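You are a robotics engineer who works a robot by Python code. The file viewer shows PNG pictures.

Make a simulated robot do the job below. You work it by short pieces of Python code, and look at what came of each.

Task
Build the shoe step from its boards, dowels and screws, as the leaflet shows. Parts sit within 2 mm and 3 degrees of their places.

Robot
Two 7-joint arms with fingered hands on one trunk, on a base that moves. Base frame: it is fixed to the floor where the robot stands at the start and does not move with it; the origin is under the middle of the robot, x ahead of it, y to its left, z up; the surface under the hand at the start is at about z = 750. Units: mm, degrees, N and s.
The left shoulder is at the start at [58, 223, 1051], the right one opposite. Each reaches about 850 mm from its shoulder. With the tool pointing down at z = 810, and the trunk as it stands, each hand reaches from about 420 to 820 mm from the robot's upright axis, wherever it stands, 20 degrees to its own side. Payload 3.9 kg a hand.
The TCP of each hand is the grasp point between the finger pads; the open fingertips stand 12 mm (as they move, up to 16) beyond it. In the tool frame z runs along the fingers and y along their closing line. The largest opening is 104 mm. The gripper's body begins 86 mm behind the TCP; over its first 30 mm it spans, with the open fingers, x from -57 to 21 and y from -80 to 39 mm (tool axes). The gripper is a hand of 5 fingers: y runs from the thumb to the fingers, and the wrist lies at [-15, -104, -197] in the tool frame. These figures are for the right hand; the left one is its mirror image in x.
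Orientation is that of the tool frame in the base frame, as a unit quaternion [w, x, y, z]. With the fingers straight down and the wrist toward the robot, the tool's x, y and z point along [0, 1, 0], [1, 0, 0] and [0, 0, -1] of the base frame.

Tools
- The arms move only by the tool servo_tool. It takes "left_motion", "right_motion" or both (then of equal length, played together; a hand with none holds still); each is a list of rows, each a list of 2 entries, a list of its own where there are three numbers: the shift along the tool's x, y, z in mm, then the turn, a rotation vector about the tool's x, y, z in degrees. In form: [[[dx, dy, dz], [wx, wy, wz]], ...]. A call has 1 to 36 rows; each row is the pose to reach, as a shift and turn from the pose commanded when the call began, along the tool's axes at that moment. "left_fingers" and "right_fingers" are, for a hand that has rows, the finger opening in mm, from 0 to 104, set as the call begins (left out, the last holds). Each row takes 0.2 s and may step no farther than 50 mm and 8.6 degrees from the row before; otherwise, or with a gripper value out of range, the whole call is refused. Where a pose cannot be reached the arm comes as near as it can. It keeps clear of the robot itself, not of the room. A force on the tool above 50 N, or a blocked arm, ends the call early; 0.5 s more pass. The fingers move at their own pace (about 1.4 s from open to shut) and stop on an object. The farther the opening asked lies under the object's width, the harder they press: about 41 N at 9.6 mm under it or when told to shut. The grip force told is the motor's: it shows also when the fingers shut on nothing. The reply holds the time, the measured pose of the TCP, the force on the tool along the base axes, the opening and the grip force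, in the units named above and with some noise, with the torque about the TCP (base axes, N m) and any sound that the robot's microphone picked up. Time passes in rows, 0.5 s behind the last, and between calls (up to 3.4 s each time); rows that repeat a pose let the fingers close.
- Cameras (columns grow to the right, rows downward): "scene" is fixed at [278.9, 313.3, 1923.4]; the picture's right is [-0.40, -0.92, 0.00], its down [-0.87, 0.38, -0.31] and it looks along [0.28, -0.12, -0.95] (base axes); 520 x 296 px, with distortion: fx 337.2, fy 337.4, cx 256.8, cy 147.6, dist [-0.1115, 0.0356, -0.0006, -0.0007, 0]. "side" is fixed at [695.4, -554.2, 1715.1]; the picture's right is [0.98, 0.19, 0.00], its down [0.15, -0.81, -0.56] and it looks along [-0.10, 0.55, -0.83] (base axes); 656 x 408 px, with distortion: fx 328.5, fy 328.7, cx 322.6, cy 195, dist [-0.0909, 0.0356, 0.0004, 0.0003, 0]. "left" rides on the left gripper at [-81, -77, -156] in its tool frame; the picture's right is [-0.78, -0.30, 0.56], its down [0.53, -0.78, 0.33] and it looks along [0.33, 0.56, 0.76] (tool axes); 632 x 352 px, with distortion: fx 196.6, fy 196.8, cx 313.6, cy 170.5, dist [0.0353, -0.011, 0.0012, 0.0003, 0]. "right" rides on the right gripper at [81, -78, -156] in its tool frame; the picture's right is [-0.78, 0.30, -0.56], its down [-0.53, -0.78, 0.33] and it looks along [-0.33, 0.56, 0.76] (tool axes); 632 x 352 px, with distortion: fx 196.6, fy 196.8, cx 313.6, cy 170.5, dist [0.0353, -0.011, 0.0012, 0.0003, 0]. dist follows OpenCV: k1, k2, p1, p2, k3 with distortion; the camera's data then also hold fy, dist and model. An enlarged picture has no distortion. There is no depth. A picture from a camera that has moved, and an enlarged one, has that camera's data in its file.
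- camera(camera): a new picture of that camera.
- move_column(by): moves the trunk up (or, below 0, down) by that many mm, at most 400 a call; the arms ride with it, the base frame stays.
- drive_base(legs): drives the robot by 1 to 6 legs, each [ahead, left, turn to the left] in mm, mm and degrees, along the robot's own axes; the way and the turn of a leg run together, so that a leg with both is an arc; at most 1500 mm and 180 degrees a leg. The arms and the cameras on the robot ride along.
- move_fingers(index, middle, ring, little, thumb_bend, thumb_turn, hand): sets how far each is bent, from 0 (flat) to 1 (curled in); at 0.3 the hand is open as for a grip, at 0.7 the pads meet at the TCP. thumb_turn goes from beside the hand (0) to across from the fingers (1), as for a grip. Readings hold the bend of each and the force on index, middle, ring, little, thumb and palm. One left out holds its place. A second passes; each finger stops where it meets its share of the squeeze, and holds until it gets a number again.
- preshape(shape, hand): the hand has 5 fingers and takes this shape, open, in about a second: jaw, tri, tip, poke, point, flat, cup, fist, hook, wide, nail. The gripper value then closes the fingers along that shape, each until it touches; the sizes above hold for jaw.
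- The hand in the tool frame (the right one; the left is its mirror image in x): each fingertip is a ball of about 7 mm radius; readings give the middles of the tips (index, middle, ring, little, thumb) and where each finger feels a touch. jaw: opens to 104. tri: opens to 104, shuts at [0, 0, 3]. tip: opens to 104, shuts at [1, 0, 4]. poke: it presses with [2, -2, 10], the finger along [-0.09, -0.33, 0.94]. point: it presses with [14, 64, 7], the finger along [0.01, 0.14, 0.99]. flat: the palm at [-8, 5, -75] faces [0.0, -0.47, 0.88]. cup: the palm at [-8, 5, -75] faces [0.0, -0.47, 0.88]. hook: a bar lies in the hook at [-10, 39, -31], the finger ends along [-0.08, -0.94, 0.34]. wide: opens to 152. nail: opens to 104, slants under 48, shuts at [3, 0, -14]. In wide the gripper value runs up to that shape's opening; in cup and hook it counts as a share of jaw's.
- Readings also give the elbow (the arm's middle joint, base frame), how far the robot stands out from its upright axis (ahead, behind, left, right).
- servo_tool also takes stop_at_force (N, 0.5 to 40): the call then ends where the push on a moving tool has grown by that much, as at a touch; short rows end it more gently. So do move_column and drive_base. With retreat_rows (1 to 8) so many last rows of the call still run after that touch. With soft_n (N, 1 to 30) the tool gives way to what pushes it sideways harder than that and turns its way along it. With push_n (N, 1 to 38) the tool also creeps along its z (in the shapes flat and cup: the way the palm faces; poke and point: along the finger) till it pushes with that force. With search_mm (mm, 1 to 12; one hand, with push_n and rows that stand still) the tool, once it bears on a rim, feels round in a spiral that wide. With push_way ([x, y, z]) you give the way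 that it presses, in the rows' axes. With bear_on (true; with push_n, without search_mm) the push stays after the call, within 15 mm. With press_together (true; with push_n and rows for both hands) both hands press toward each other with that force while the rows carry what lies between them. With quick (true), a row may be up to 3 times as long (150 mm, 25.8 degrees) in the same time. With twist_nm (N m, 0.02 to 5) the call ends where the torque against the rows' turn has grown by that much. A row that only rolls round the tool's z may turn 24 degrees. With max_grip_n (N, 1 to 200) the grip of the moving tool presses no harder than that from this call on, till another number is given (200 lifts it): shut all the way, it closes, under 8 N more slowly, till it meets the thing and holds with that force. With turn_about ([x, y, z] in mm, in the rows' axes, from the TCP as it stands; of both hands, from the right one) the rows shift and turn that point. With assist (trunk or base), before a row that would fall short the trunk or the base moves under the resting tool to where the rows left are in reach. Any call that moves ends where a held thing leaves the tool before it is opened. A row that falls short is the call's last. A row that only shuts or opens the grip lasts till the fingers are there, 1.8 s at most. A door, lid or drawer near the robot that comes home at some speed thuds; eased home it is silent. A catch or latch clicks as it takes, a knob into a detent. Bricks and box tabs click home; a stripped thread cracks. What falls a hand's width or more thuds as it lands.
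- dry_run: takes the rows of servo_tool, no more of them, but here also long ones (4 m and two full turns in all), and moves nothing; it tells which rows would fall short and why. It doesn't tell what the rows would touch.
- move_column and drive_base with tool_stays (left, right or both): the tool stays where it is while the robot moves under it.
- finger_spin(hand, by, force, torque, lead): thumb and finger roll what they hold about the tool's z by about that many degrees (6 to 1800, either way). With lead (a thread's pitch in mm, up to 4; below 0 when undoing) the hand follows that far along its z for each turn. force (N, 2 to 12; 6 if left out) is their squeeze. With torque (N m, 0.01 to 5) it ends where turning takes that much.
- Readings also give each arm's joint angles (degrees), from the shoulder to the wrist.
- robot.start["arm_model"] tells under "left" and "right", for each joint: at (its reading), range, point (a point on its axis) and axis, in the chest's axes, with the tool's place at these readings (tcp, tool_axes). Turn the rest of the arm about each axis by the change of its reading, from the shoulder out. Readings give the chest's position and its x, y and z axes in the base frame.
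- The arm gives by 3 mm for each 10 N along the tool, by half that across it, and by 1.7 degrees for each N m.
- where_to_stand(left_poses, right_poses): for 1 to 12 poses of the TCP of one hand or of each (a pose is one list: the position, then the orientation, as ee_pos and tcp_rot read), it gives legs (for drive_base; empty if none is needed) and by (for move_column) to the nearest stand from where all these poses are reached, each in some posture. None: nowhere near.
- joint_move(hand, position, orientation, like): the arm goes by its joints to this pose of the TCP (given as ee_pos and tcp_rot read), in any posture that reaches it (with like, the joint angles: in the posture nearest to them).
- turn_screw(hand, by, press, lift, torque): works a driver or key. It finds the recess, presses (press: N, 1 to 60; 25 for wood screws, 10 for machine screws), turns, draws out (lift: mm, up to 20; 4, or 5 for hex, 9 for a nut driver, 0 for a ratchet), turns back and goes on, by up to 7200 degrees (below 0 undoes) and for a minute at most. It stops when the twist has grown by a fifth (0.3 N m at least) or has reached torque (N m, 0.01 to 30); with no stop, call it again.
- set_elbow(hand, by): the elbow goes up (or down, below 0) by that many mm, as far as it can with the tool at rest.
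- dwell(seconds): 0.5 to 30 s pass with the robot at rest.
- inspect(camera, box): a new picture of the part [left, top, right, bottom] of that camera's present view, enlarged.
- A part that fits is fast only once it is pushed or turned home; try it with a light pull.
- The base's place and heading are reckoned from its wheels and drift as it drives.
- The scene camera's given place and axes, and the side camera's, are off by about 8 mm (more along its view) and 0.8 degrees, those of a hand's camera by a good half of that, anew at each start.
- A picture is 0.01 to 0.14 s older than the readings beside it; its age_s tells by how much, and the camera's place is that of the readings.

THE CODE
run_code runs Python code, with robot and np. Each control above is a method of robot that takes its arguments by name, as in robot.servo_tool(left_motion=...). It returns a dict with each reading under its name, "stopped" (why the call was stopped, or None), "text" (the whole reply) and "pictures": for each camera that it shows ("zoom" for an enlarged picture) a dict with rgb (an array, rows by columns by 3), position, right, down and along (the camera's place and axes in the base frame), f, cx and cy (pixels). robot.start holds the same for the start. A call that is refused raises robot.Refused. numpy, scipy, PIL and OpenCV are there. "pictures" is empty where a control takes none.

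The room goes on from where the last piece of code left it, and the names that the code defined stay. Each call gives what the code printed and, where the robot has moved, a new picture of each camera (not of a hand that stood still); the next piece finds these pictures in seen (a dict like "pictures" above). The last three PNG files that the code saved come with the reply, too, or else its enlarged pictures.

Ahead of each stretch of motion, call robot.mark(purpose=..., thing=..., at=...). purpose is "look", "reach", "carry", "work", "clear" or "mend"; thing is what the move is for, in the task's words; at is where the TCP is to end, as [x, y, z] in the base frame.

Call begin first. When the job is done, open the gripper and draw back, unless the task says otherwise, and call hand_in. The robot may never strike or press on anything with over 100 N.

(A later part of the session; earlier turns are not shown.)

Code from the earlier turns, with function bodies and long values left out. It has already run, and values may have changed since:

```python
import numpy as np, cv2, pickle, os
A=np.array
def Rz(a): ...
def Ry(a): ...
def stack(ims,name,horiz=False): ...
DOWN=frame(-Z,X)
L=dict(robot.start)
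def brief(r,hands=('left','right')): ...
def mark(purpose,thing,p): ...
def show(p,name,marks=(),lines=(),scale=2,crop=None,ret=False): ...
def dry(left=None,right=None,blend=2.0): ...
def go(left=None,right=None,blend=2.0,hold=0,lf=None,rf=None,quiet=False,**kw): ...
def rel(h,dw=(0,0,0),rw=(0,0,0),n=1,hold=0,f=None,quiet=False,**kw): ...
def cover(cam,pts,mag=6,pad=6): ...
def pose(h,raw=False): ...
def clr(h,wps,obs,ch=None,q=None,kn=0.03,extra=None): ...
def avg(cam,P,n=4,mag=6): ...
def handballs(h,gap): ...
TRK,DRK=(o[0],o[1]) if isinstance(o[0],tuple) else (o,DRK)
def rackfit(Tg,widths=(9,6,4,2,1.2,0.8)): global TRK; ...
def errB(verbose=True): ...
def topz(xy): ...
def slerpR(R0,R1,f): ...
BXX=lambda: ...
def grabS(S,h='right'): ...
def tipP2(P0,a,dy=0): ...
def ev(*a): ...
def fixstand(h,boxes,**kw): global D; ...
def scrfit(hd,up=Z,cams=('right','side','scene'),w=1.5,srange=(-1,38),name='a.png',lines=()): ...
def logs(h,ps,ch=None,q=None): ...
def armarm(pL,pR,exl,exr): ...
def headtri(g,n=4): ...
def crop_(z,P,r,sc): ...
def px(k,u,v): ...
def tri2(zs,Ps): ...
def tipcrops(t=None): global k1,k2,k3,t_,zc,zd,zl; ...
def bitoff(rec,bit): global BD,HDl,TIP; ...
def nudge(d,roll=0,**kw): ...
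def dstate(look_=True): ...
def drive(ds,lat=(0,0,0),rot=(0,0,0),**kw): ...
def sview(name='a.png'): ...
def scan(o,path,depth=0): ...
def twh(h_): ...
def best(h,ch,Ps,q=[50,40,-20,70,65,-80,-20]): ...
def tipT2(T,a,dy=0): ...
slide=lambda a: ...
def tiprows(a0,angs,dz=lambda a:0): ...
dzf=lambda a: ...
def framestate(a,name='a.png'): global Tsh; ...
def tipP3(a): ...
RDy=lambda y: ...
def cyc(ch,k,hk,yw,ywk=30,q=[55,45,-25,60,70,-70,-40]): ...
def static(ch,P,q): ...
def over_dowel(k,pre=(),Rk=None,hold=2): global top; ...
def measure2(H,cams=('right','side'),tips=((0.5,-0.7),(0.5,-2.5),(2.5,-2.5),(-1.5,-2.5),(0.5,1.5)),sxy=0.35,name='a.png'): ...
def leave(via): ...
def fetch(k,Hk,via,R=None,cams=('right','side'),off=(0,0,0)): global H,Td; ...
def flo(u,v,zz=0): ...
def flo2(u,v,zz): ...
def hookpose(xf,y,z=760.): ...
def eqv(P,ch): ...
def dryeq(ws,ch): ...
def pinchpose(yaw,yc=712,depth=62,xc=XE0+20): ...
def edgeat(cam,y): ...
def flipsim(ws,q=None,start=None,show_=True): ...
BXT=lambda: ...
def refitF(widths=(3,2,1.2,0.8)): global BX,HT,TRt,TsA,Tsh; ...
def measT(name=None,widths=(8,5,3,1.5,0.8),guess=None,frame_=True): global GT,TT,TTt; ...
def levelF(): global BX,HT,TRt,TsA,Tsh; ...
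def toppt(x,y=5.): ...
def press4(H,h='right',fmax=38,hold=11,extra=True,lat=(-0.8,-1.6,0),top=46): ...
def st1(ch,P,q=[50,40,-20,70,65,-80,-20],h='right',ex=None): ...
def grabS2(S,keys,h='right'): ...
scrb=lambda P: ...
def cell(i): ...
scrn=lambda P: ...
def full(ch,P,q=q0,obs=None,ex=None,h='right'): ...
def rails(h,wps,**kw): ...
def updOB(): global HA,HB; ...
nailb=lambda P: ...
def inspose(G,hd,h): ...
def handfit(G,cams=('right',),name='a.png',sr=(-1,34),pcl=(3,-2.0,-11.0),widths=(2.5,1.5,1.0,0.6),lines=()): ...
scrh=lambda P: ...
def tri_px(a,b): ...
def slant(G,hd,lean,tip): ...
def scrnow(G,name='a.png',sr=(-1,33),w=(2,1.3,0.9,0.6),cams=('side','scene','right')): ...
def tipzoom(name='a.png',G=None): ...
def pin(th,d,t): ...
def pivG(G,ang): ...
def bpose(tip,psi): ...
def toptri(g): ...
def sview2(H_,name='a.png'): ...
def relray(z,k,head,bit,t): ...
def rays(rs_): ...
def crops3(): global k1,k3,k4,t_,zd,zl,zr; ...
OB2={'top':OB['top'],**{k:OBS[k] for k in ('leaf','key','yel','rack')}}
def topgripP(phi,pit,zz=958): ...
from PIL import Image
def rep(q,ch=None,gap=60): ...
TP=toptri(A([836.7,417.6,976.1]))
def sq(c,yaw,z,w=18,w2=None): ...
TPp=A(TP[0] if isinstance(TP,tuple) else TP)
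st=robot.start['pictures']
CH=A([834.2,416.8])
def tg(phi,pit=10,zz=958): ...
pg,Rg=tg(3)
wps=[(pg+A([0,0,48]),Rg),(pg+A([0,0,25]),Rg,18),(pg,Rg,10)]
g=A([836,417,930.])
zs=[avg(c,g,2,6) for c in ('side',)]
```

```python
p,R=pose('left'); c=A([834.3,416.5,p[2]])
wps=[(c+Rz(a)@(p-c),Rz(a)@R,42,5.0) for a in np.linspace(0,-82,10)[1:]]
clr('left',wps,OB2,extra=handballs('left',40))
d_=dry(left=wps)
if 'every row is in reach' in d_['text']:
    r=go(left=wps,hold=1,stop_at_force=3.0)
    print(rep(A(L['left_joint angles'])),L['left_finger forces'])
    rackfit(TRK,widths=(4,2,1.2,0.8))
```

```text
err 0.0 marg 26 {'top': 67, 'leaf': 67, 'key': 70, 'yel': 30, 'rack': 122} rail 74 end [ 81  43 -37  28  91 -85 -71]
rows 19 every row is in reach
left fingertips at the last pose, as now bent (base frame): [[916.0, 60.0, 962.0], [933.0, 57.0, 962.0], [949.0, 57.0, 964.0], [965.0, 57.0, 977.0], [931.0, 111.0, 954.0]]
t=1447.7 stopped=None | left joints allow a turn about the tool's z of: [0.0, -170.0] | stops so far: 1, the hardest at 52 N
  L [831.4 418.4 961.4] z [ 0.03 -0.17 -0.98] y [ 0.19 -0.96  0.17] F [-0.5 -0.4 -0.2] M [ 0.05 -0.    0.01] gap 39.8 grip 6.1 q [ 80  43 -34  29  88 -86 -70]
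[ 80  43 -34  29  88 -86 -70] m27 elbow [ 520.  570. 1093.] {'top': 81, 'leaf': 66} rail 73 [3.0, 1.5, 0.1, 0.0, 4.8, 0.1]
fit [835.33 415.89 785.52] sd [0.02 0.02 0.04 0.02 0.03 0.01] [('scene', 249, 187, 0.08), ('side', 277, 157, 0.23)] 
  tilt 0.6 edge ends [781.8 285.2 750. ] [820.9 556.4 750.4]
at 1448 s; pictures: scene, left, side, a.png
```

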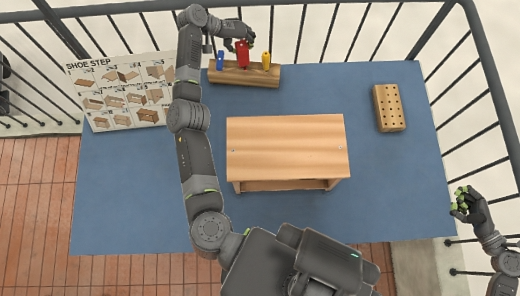

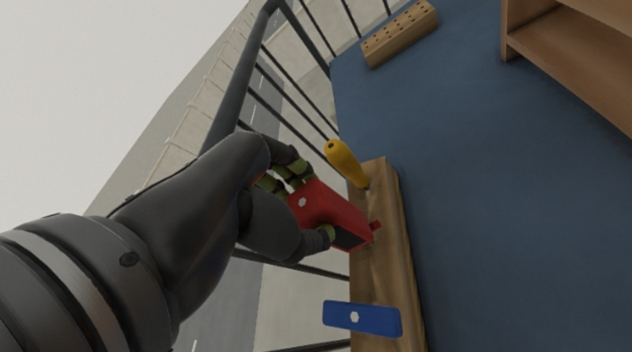

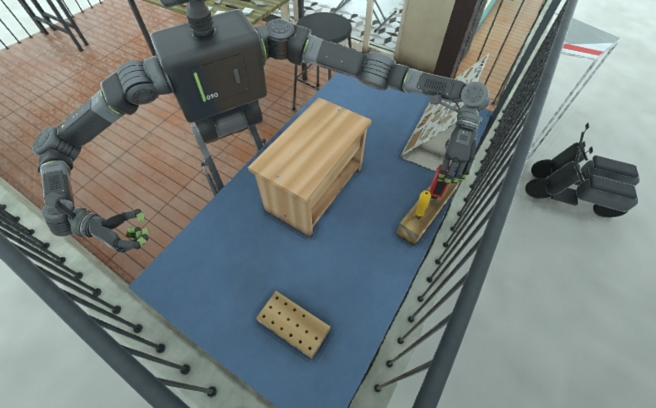

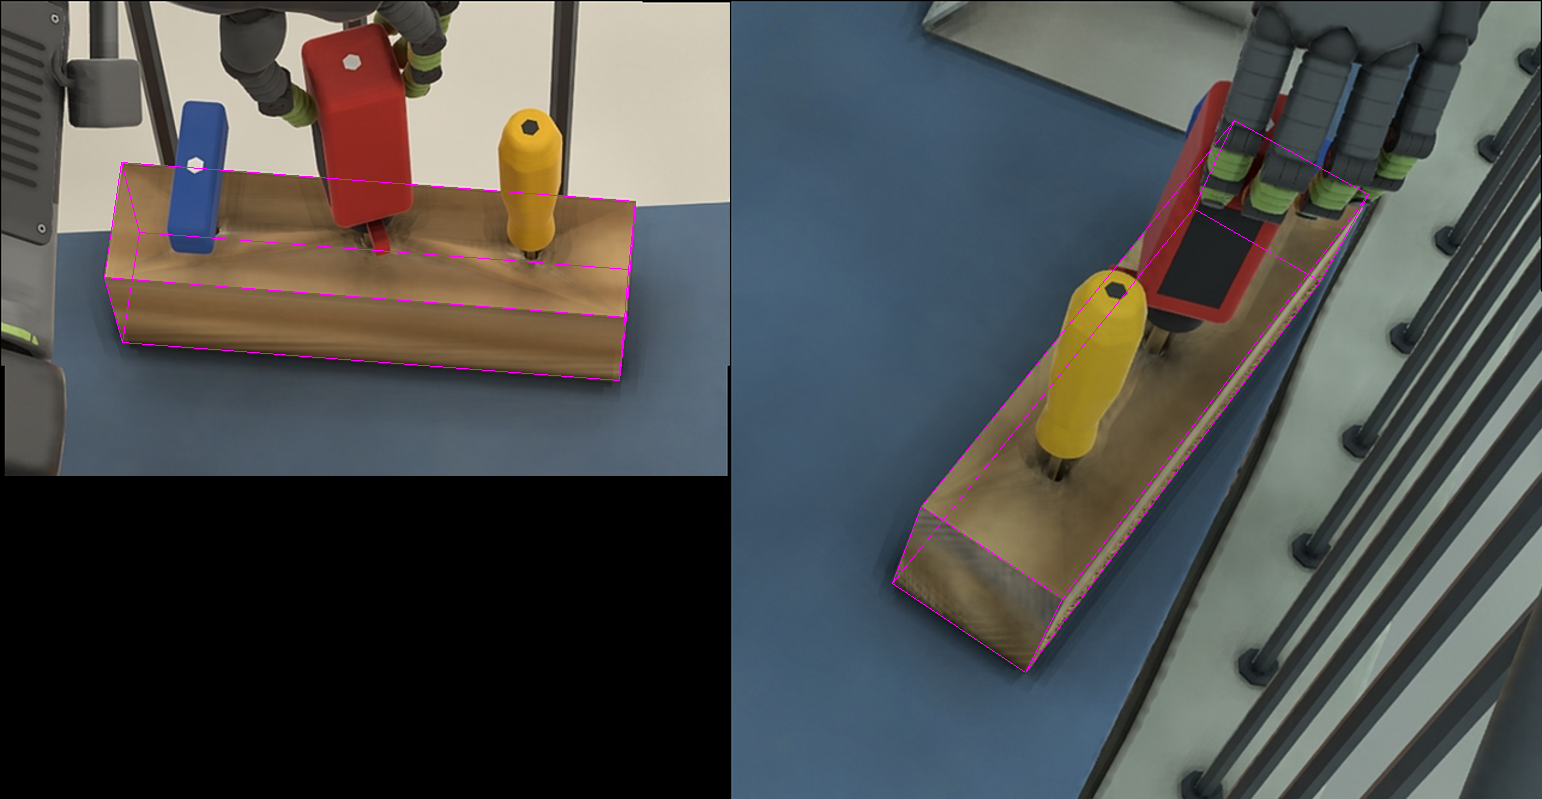

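```python
p,R=pose('left')
PK=A([680,500,1110.])
mark('clear','driver',PK)
r=rel('left',n=1,hold=2,f=72)
print(L['left_finger forces'],L.get('left_touch'),L['left_fingertips'])
p,R=pose('left')
for PK,RK in ((A([680,500,1110.]),Ry(-20)@Rz(-60)@DOWN),(A([660,520,1120.]),Ry(-25)@Rz(-60)@DOWN),(A([640,560,1130.]),Ry(-25)@Rz(-50)@DOWN)):
    wps=[(p+A([0,0,25]),R,14),(p+A([-5,0,60]),R,30),(PK,RK)]
    q=clr('left',wps,OB2,extra=handballs('left',70)); print('    ',rep(q))
```

```text
t=1449.5 stopped=None | left joints allow a turn about the tool's z of: [0.0, -170.0] | stops so far: 1, the hardest at 52 N
  L [830.  417.8 961. ] z [ 0.03 -0.17 -0.98] y [ 0.19 -0.97  0.17] F [0.  0.4 0. ] M [0.02 0.01 0.02] gap 71.8 grip 0.2 q [ 80  43 -34  28  88 -86 -71]
[0.0, 0.0, 0.0, 0.0, 0.0, 0.1] None [[-5.2, 42.8, 4.3], [10.9, 43.6, 3.5], [28.7, 43.3, -0.2], [43.7, 45.3, -13.1], [-0.2, -43.9, 2.6]]
  err 0.0 marg 25 {'top': 81, 'leaf': 67, 'key': 61, 'yel': 18, 'rack': 122} rail 74 end [ 58  91 -27 106  95 -66 -19]
     [ 58  91 -27 106  95 -66 -19] m38 elbow [ 375.  782. 1148.] {'top': 150, 'leaf': 161} rail 282
  err 0.0 marg 25 {'top': 81, 'leaf': 67, 'key': 61, 'yel': 18, 'rack': 122} rail 74 end [ 54 105 -31 112 104 -52 -23]
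     [ 54 105 -31 112 104 -52 -23] m32 elbow [ 317.  804. 1198.] {'top': 149, 'leaf': 172} rail 304
  err 0.0 marg 25 {'top': 81, 'leaf': 67, 'key': 61, 'yel': 18, 'rack': 122} rail 74 end [ 58 117 -39 116 109 -43 -19]
     [ 58 117 -39 116 109 -43 -19] m28 elbow [ 257.  813. 1230.] {'top': 163, 'leaf': 183} rail 326
at 1450 s; pictures: scene, left, side
```

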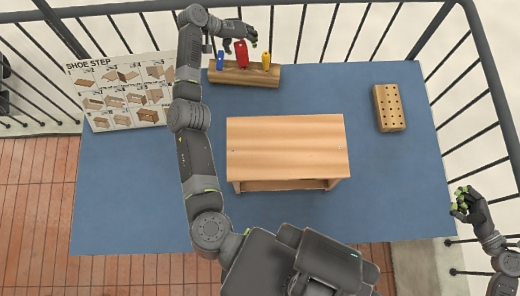

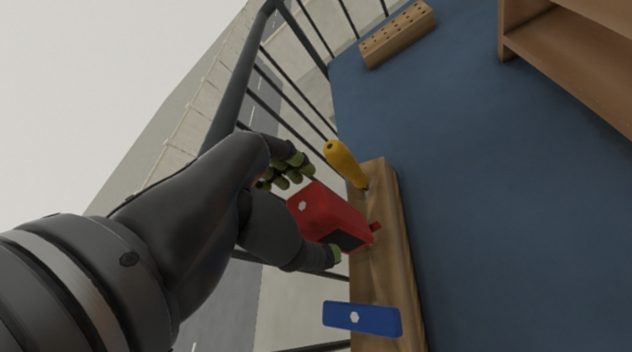

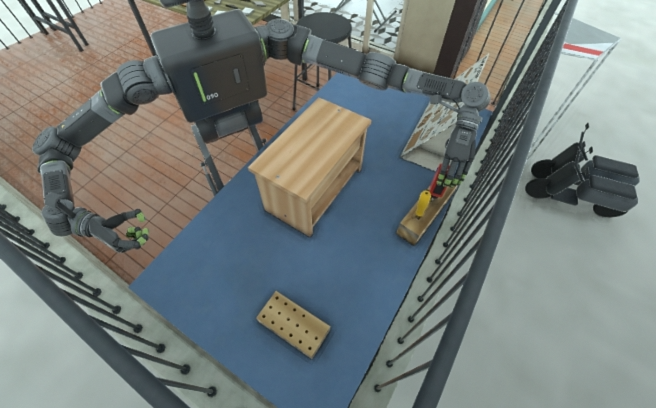

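```python
p,R=pose('left'); PK=A([690,500,1110.]); RK=Ry(-18)@Rz(-62)@DOWN
wps=[(p+A([0,0,28]),R,14),(p+A([-4,0,65]),R,28),(PK,RK,38)]
clr('left',wps,OB2,extra=handballs('left',70))
d_=dry(left=wps)
if 'every row is in reach' in d_['text']:
    mark('clear','driver',PK)
    r=go(left=wps)
    rackfit(TRK,widths=(4,2,1.2,0.8)); TP=toptri(A([831,418,976.]))
```

```text
err 0.0 marg 24 {'top': 81, 'leaf': 67, 'key': 61, 'yel': 18, 'rack': 122} rail 74 end [ 62  86 -28 101  95 -73 -23]
rows 11 every row is in reach
left fingertips at the last pose, as now bent (base frame): [[825.0, 169.0, 1111.0], [841.0, 171.0, 1115.0], [856.0, 174.0, 1124.0], [867.0, 175.0, 1141.0], [822.0, 255.0, 1101.0]]
t=1452.1 stopped=None | left joints allow a turn about the tool's z of: [150.0, -90.0] | stops so far: 1, the hardest at 52 N
  L [ 689.1  499.7 1110. ] z [ 0.31  0.   -0.95] y [ 0.45 -0.88  0.14] F [ 0.2 -0.7  0.1] M [-0.01 -0.    0.02] gap 71.8 grip 0.0 q [ 60  85 -25 101  94 -74 -23]
fit [835.34 415.9  785.6 ] sd [0.02 0.02 0.04 0.02 0.03 0.01] [('scene', 248, 191, 0.06), ('side', 279, 155, 0.24)] 
  tilt 0.5 edge ends [781.8 285.3 750.1] [820.9 556.4 750.5]
[(np.float64(8.35), 0.17), (np.float64(8.31), 0.14)]
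  tri [833.57 421.52 975.92] miss [0.01, 0.01]
at 1452 s; pictures: scene, left, side, a.png
```

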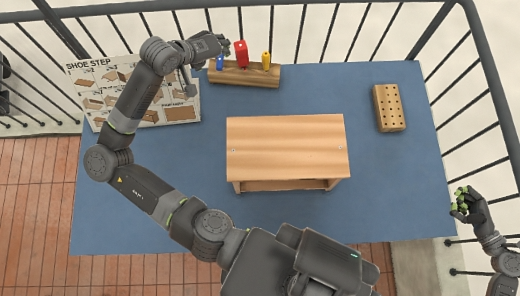

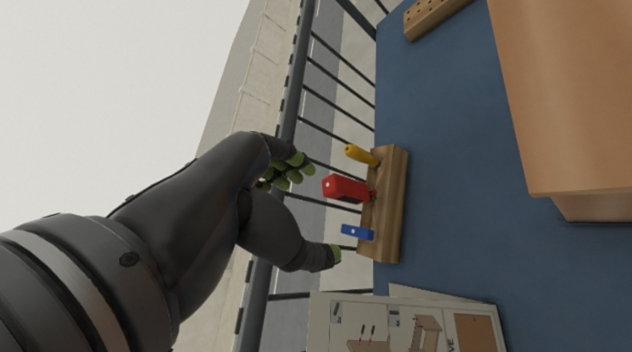

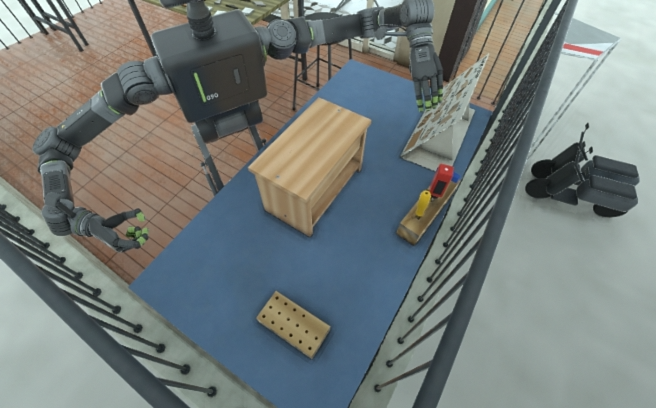

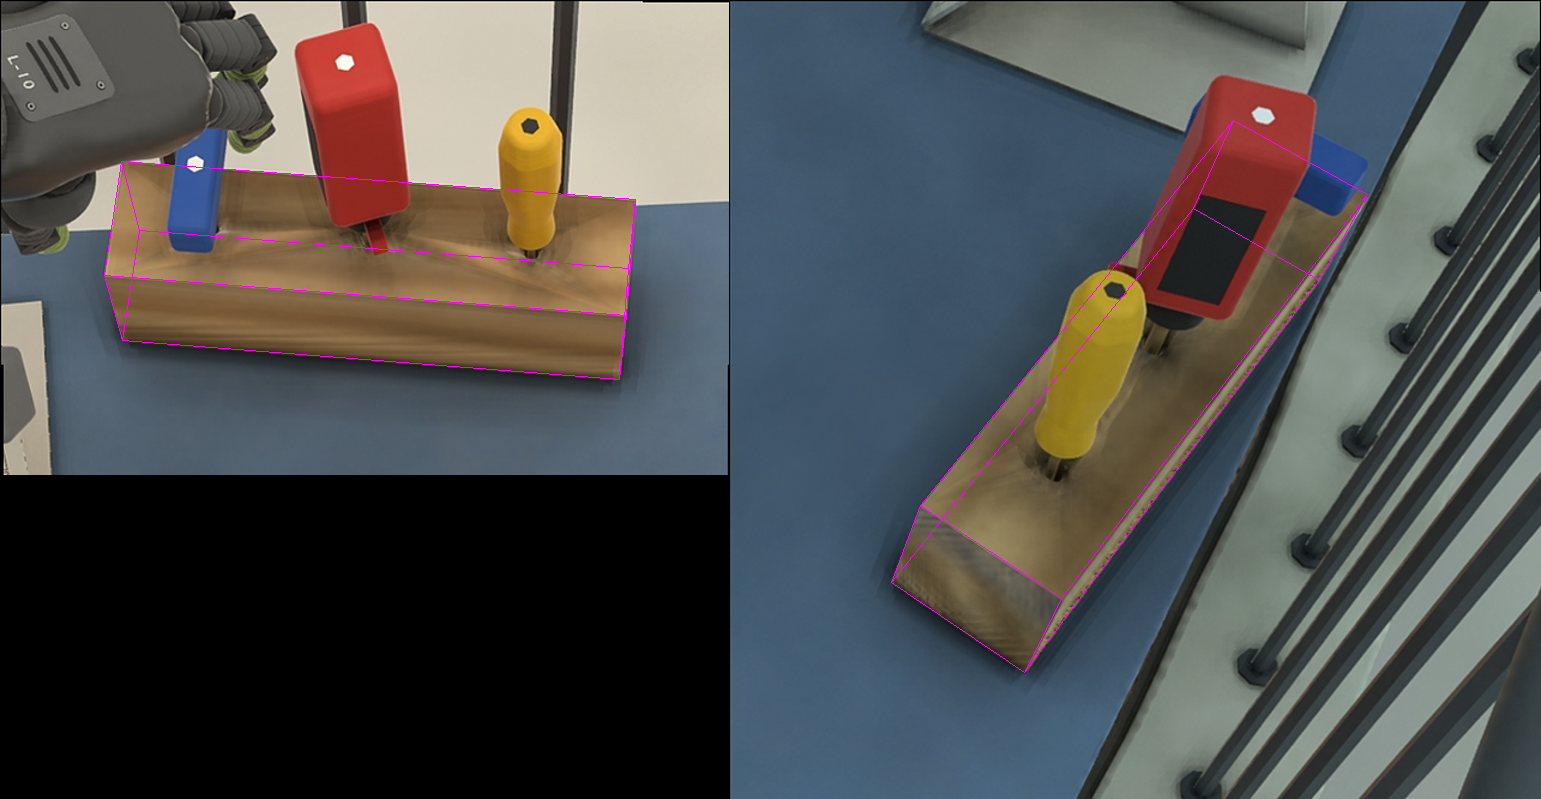

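```python
pts=[A([x,y,z]) for x in (350,568) for y in (110,480) for z in (750,995)]
zs=[cover(c,pts,5,pad=6) for c in ('scene','side')]
stack([show(z,None,scale=1.1) for z in zs],'a.png',True)
st=robot.start['pictures']; now={c:robot.camera(camera=c)['pictures'][c] for c in ('scene','side')}
stack([Image.fromarray(st['scene']['rgb']).resize((1300,740),Image.BICUBIC),Image.fromarray(now['scene']['rgb']).resize((1300,740),Image.BICUBIC)],'b.png')
stack([Image.fromarray(st['side']['rgb']).resize((1148,714),Image.BICUBIC),Image.fromarray(now['side']['rgb']).resize((1148,714),Image.BICUBIC)],'c.png')
brief({})
```

```text
t=1452.1 stopped=None | 
  L [ 689.1  499.7 1110. ] z [ 0.31  0.   -0.95] y [ 0.45 -0.88  0.14] F [ 0.2 -0.7  0.1] M [-0.01 -0.    0.02] gap 71.8 grip 0.0 q [ 60  85 -25 101  94 -74 -23]
  R [ 271.5 -160.8 1010.7] z [ 0.51  0.85 -0.12] y [ 0.85 -0.52 -0.1 ] F [ 0.2 -1.4  0.1] M [ 0.01  0.01 -0.03] gap 21.8 grip 0.0 q [-14  66  19 104 141 -48  16]
at 1452 s; pictures: a.png, b.png, c.png
```

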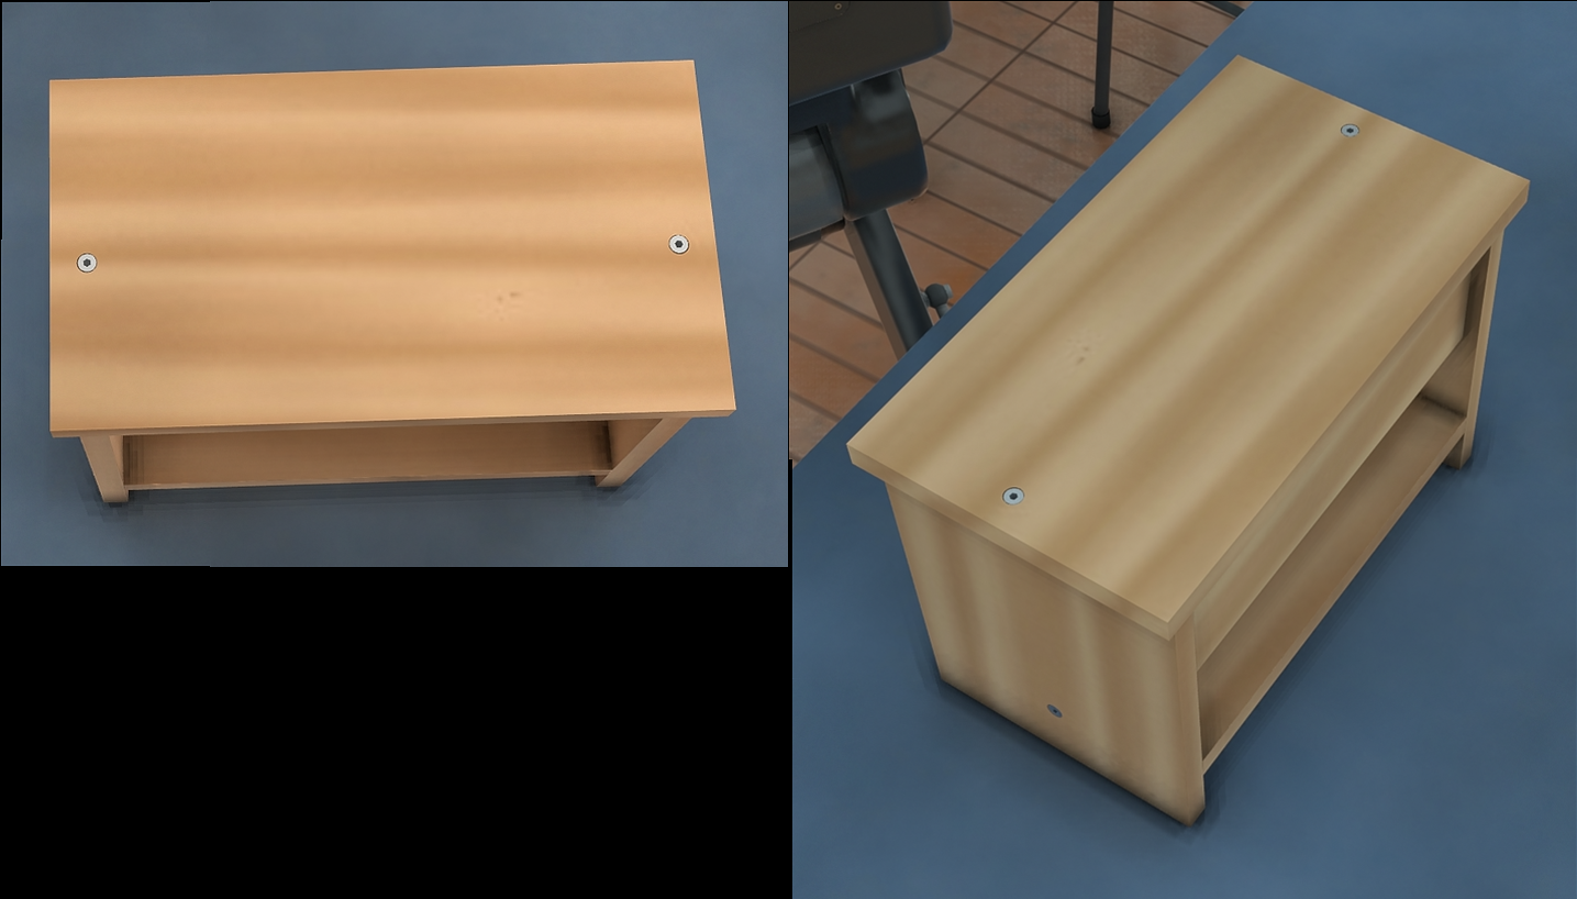

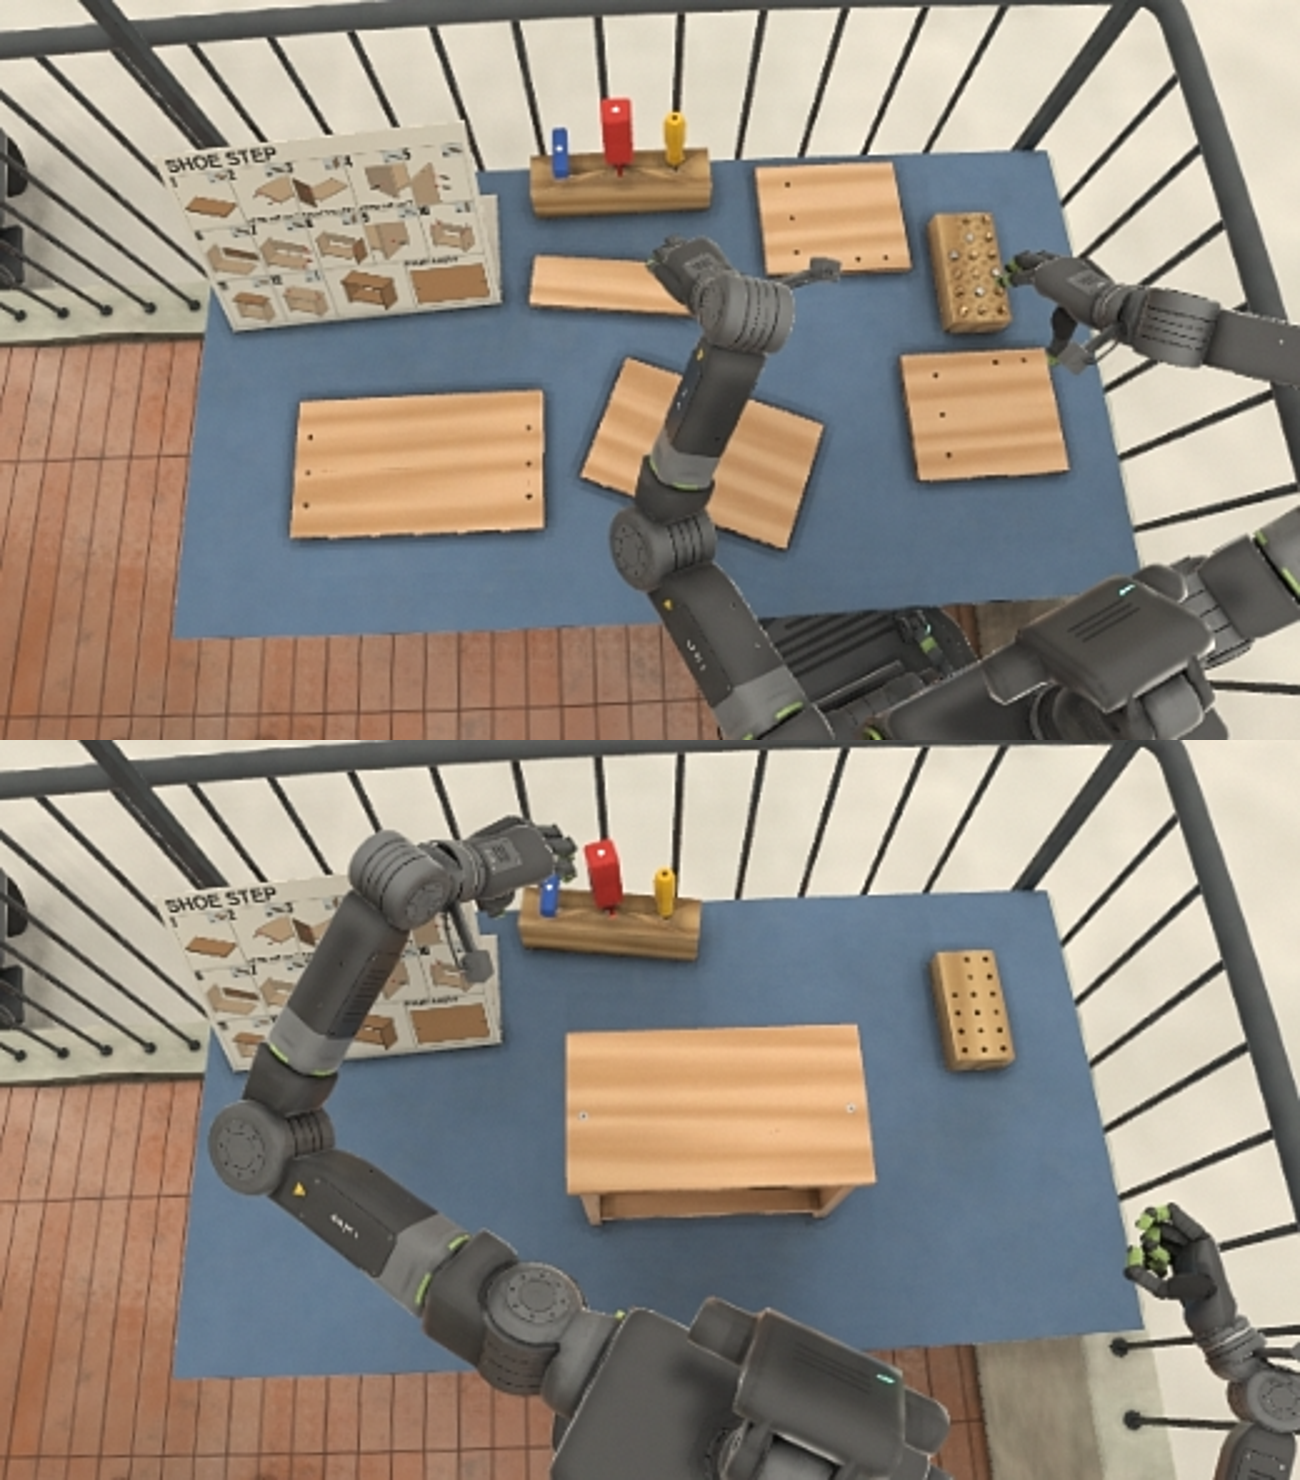

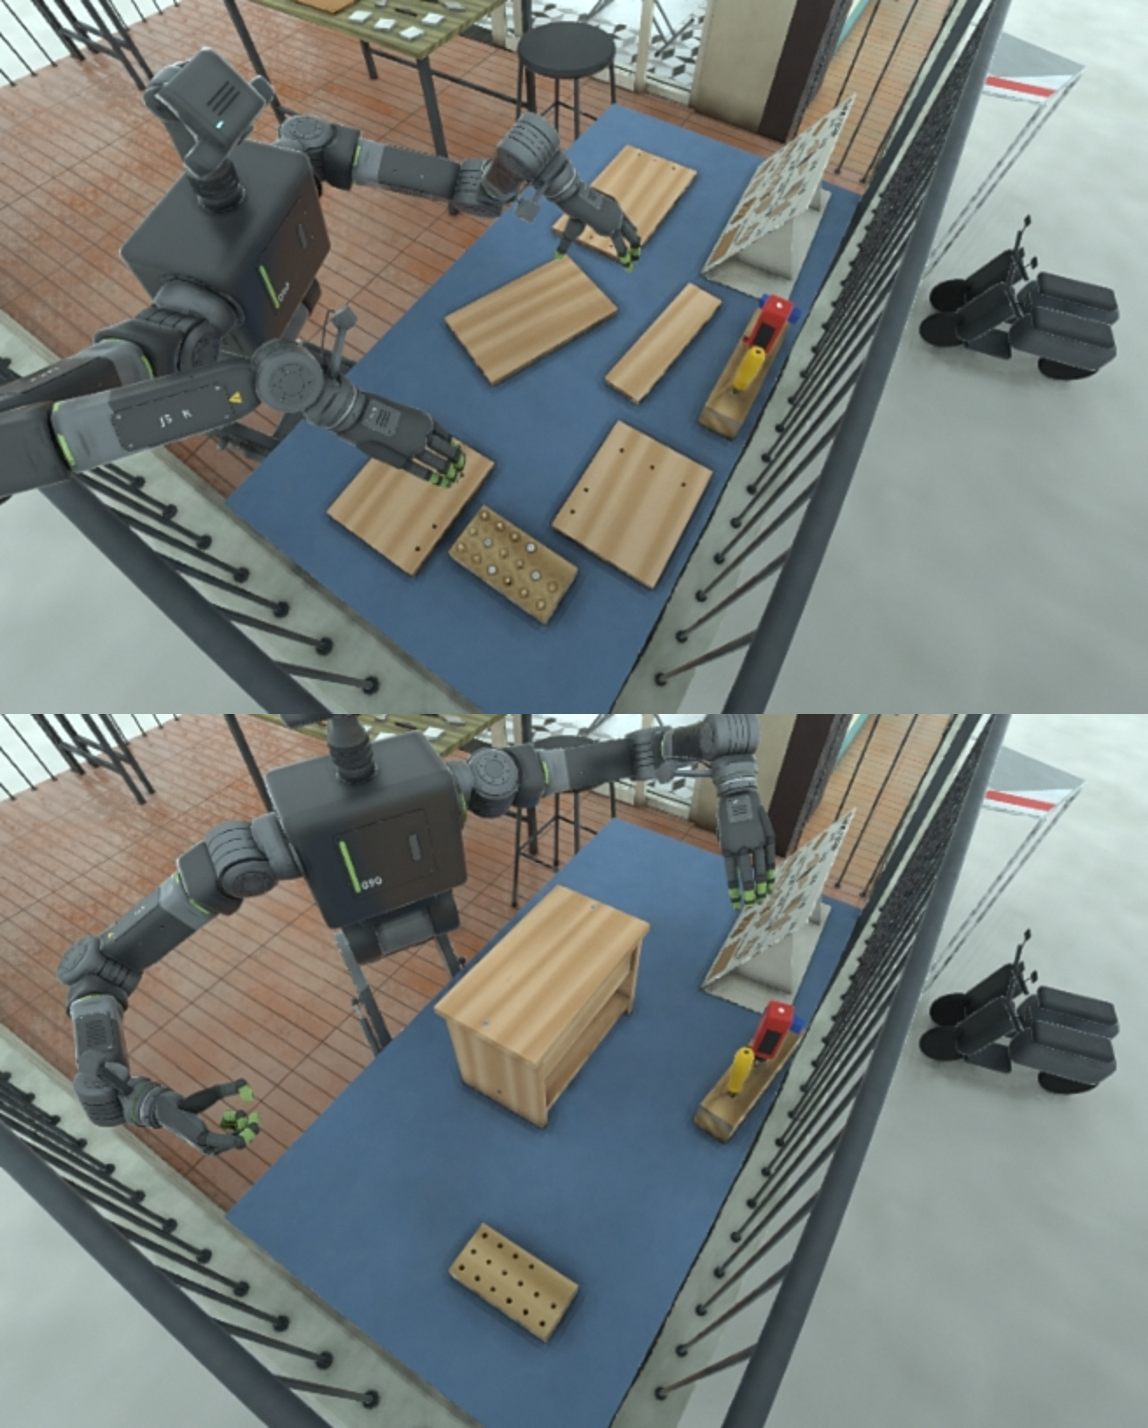

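Request:
hand_in()

```text
Handed in.
```

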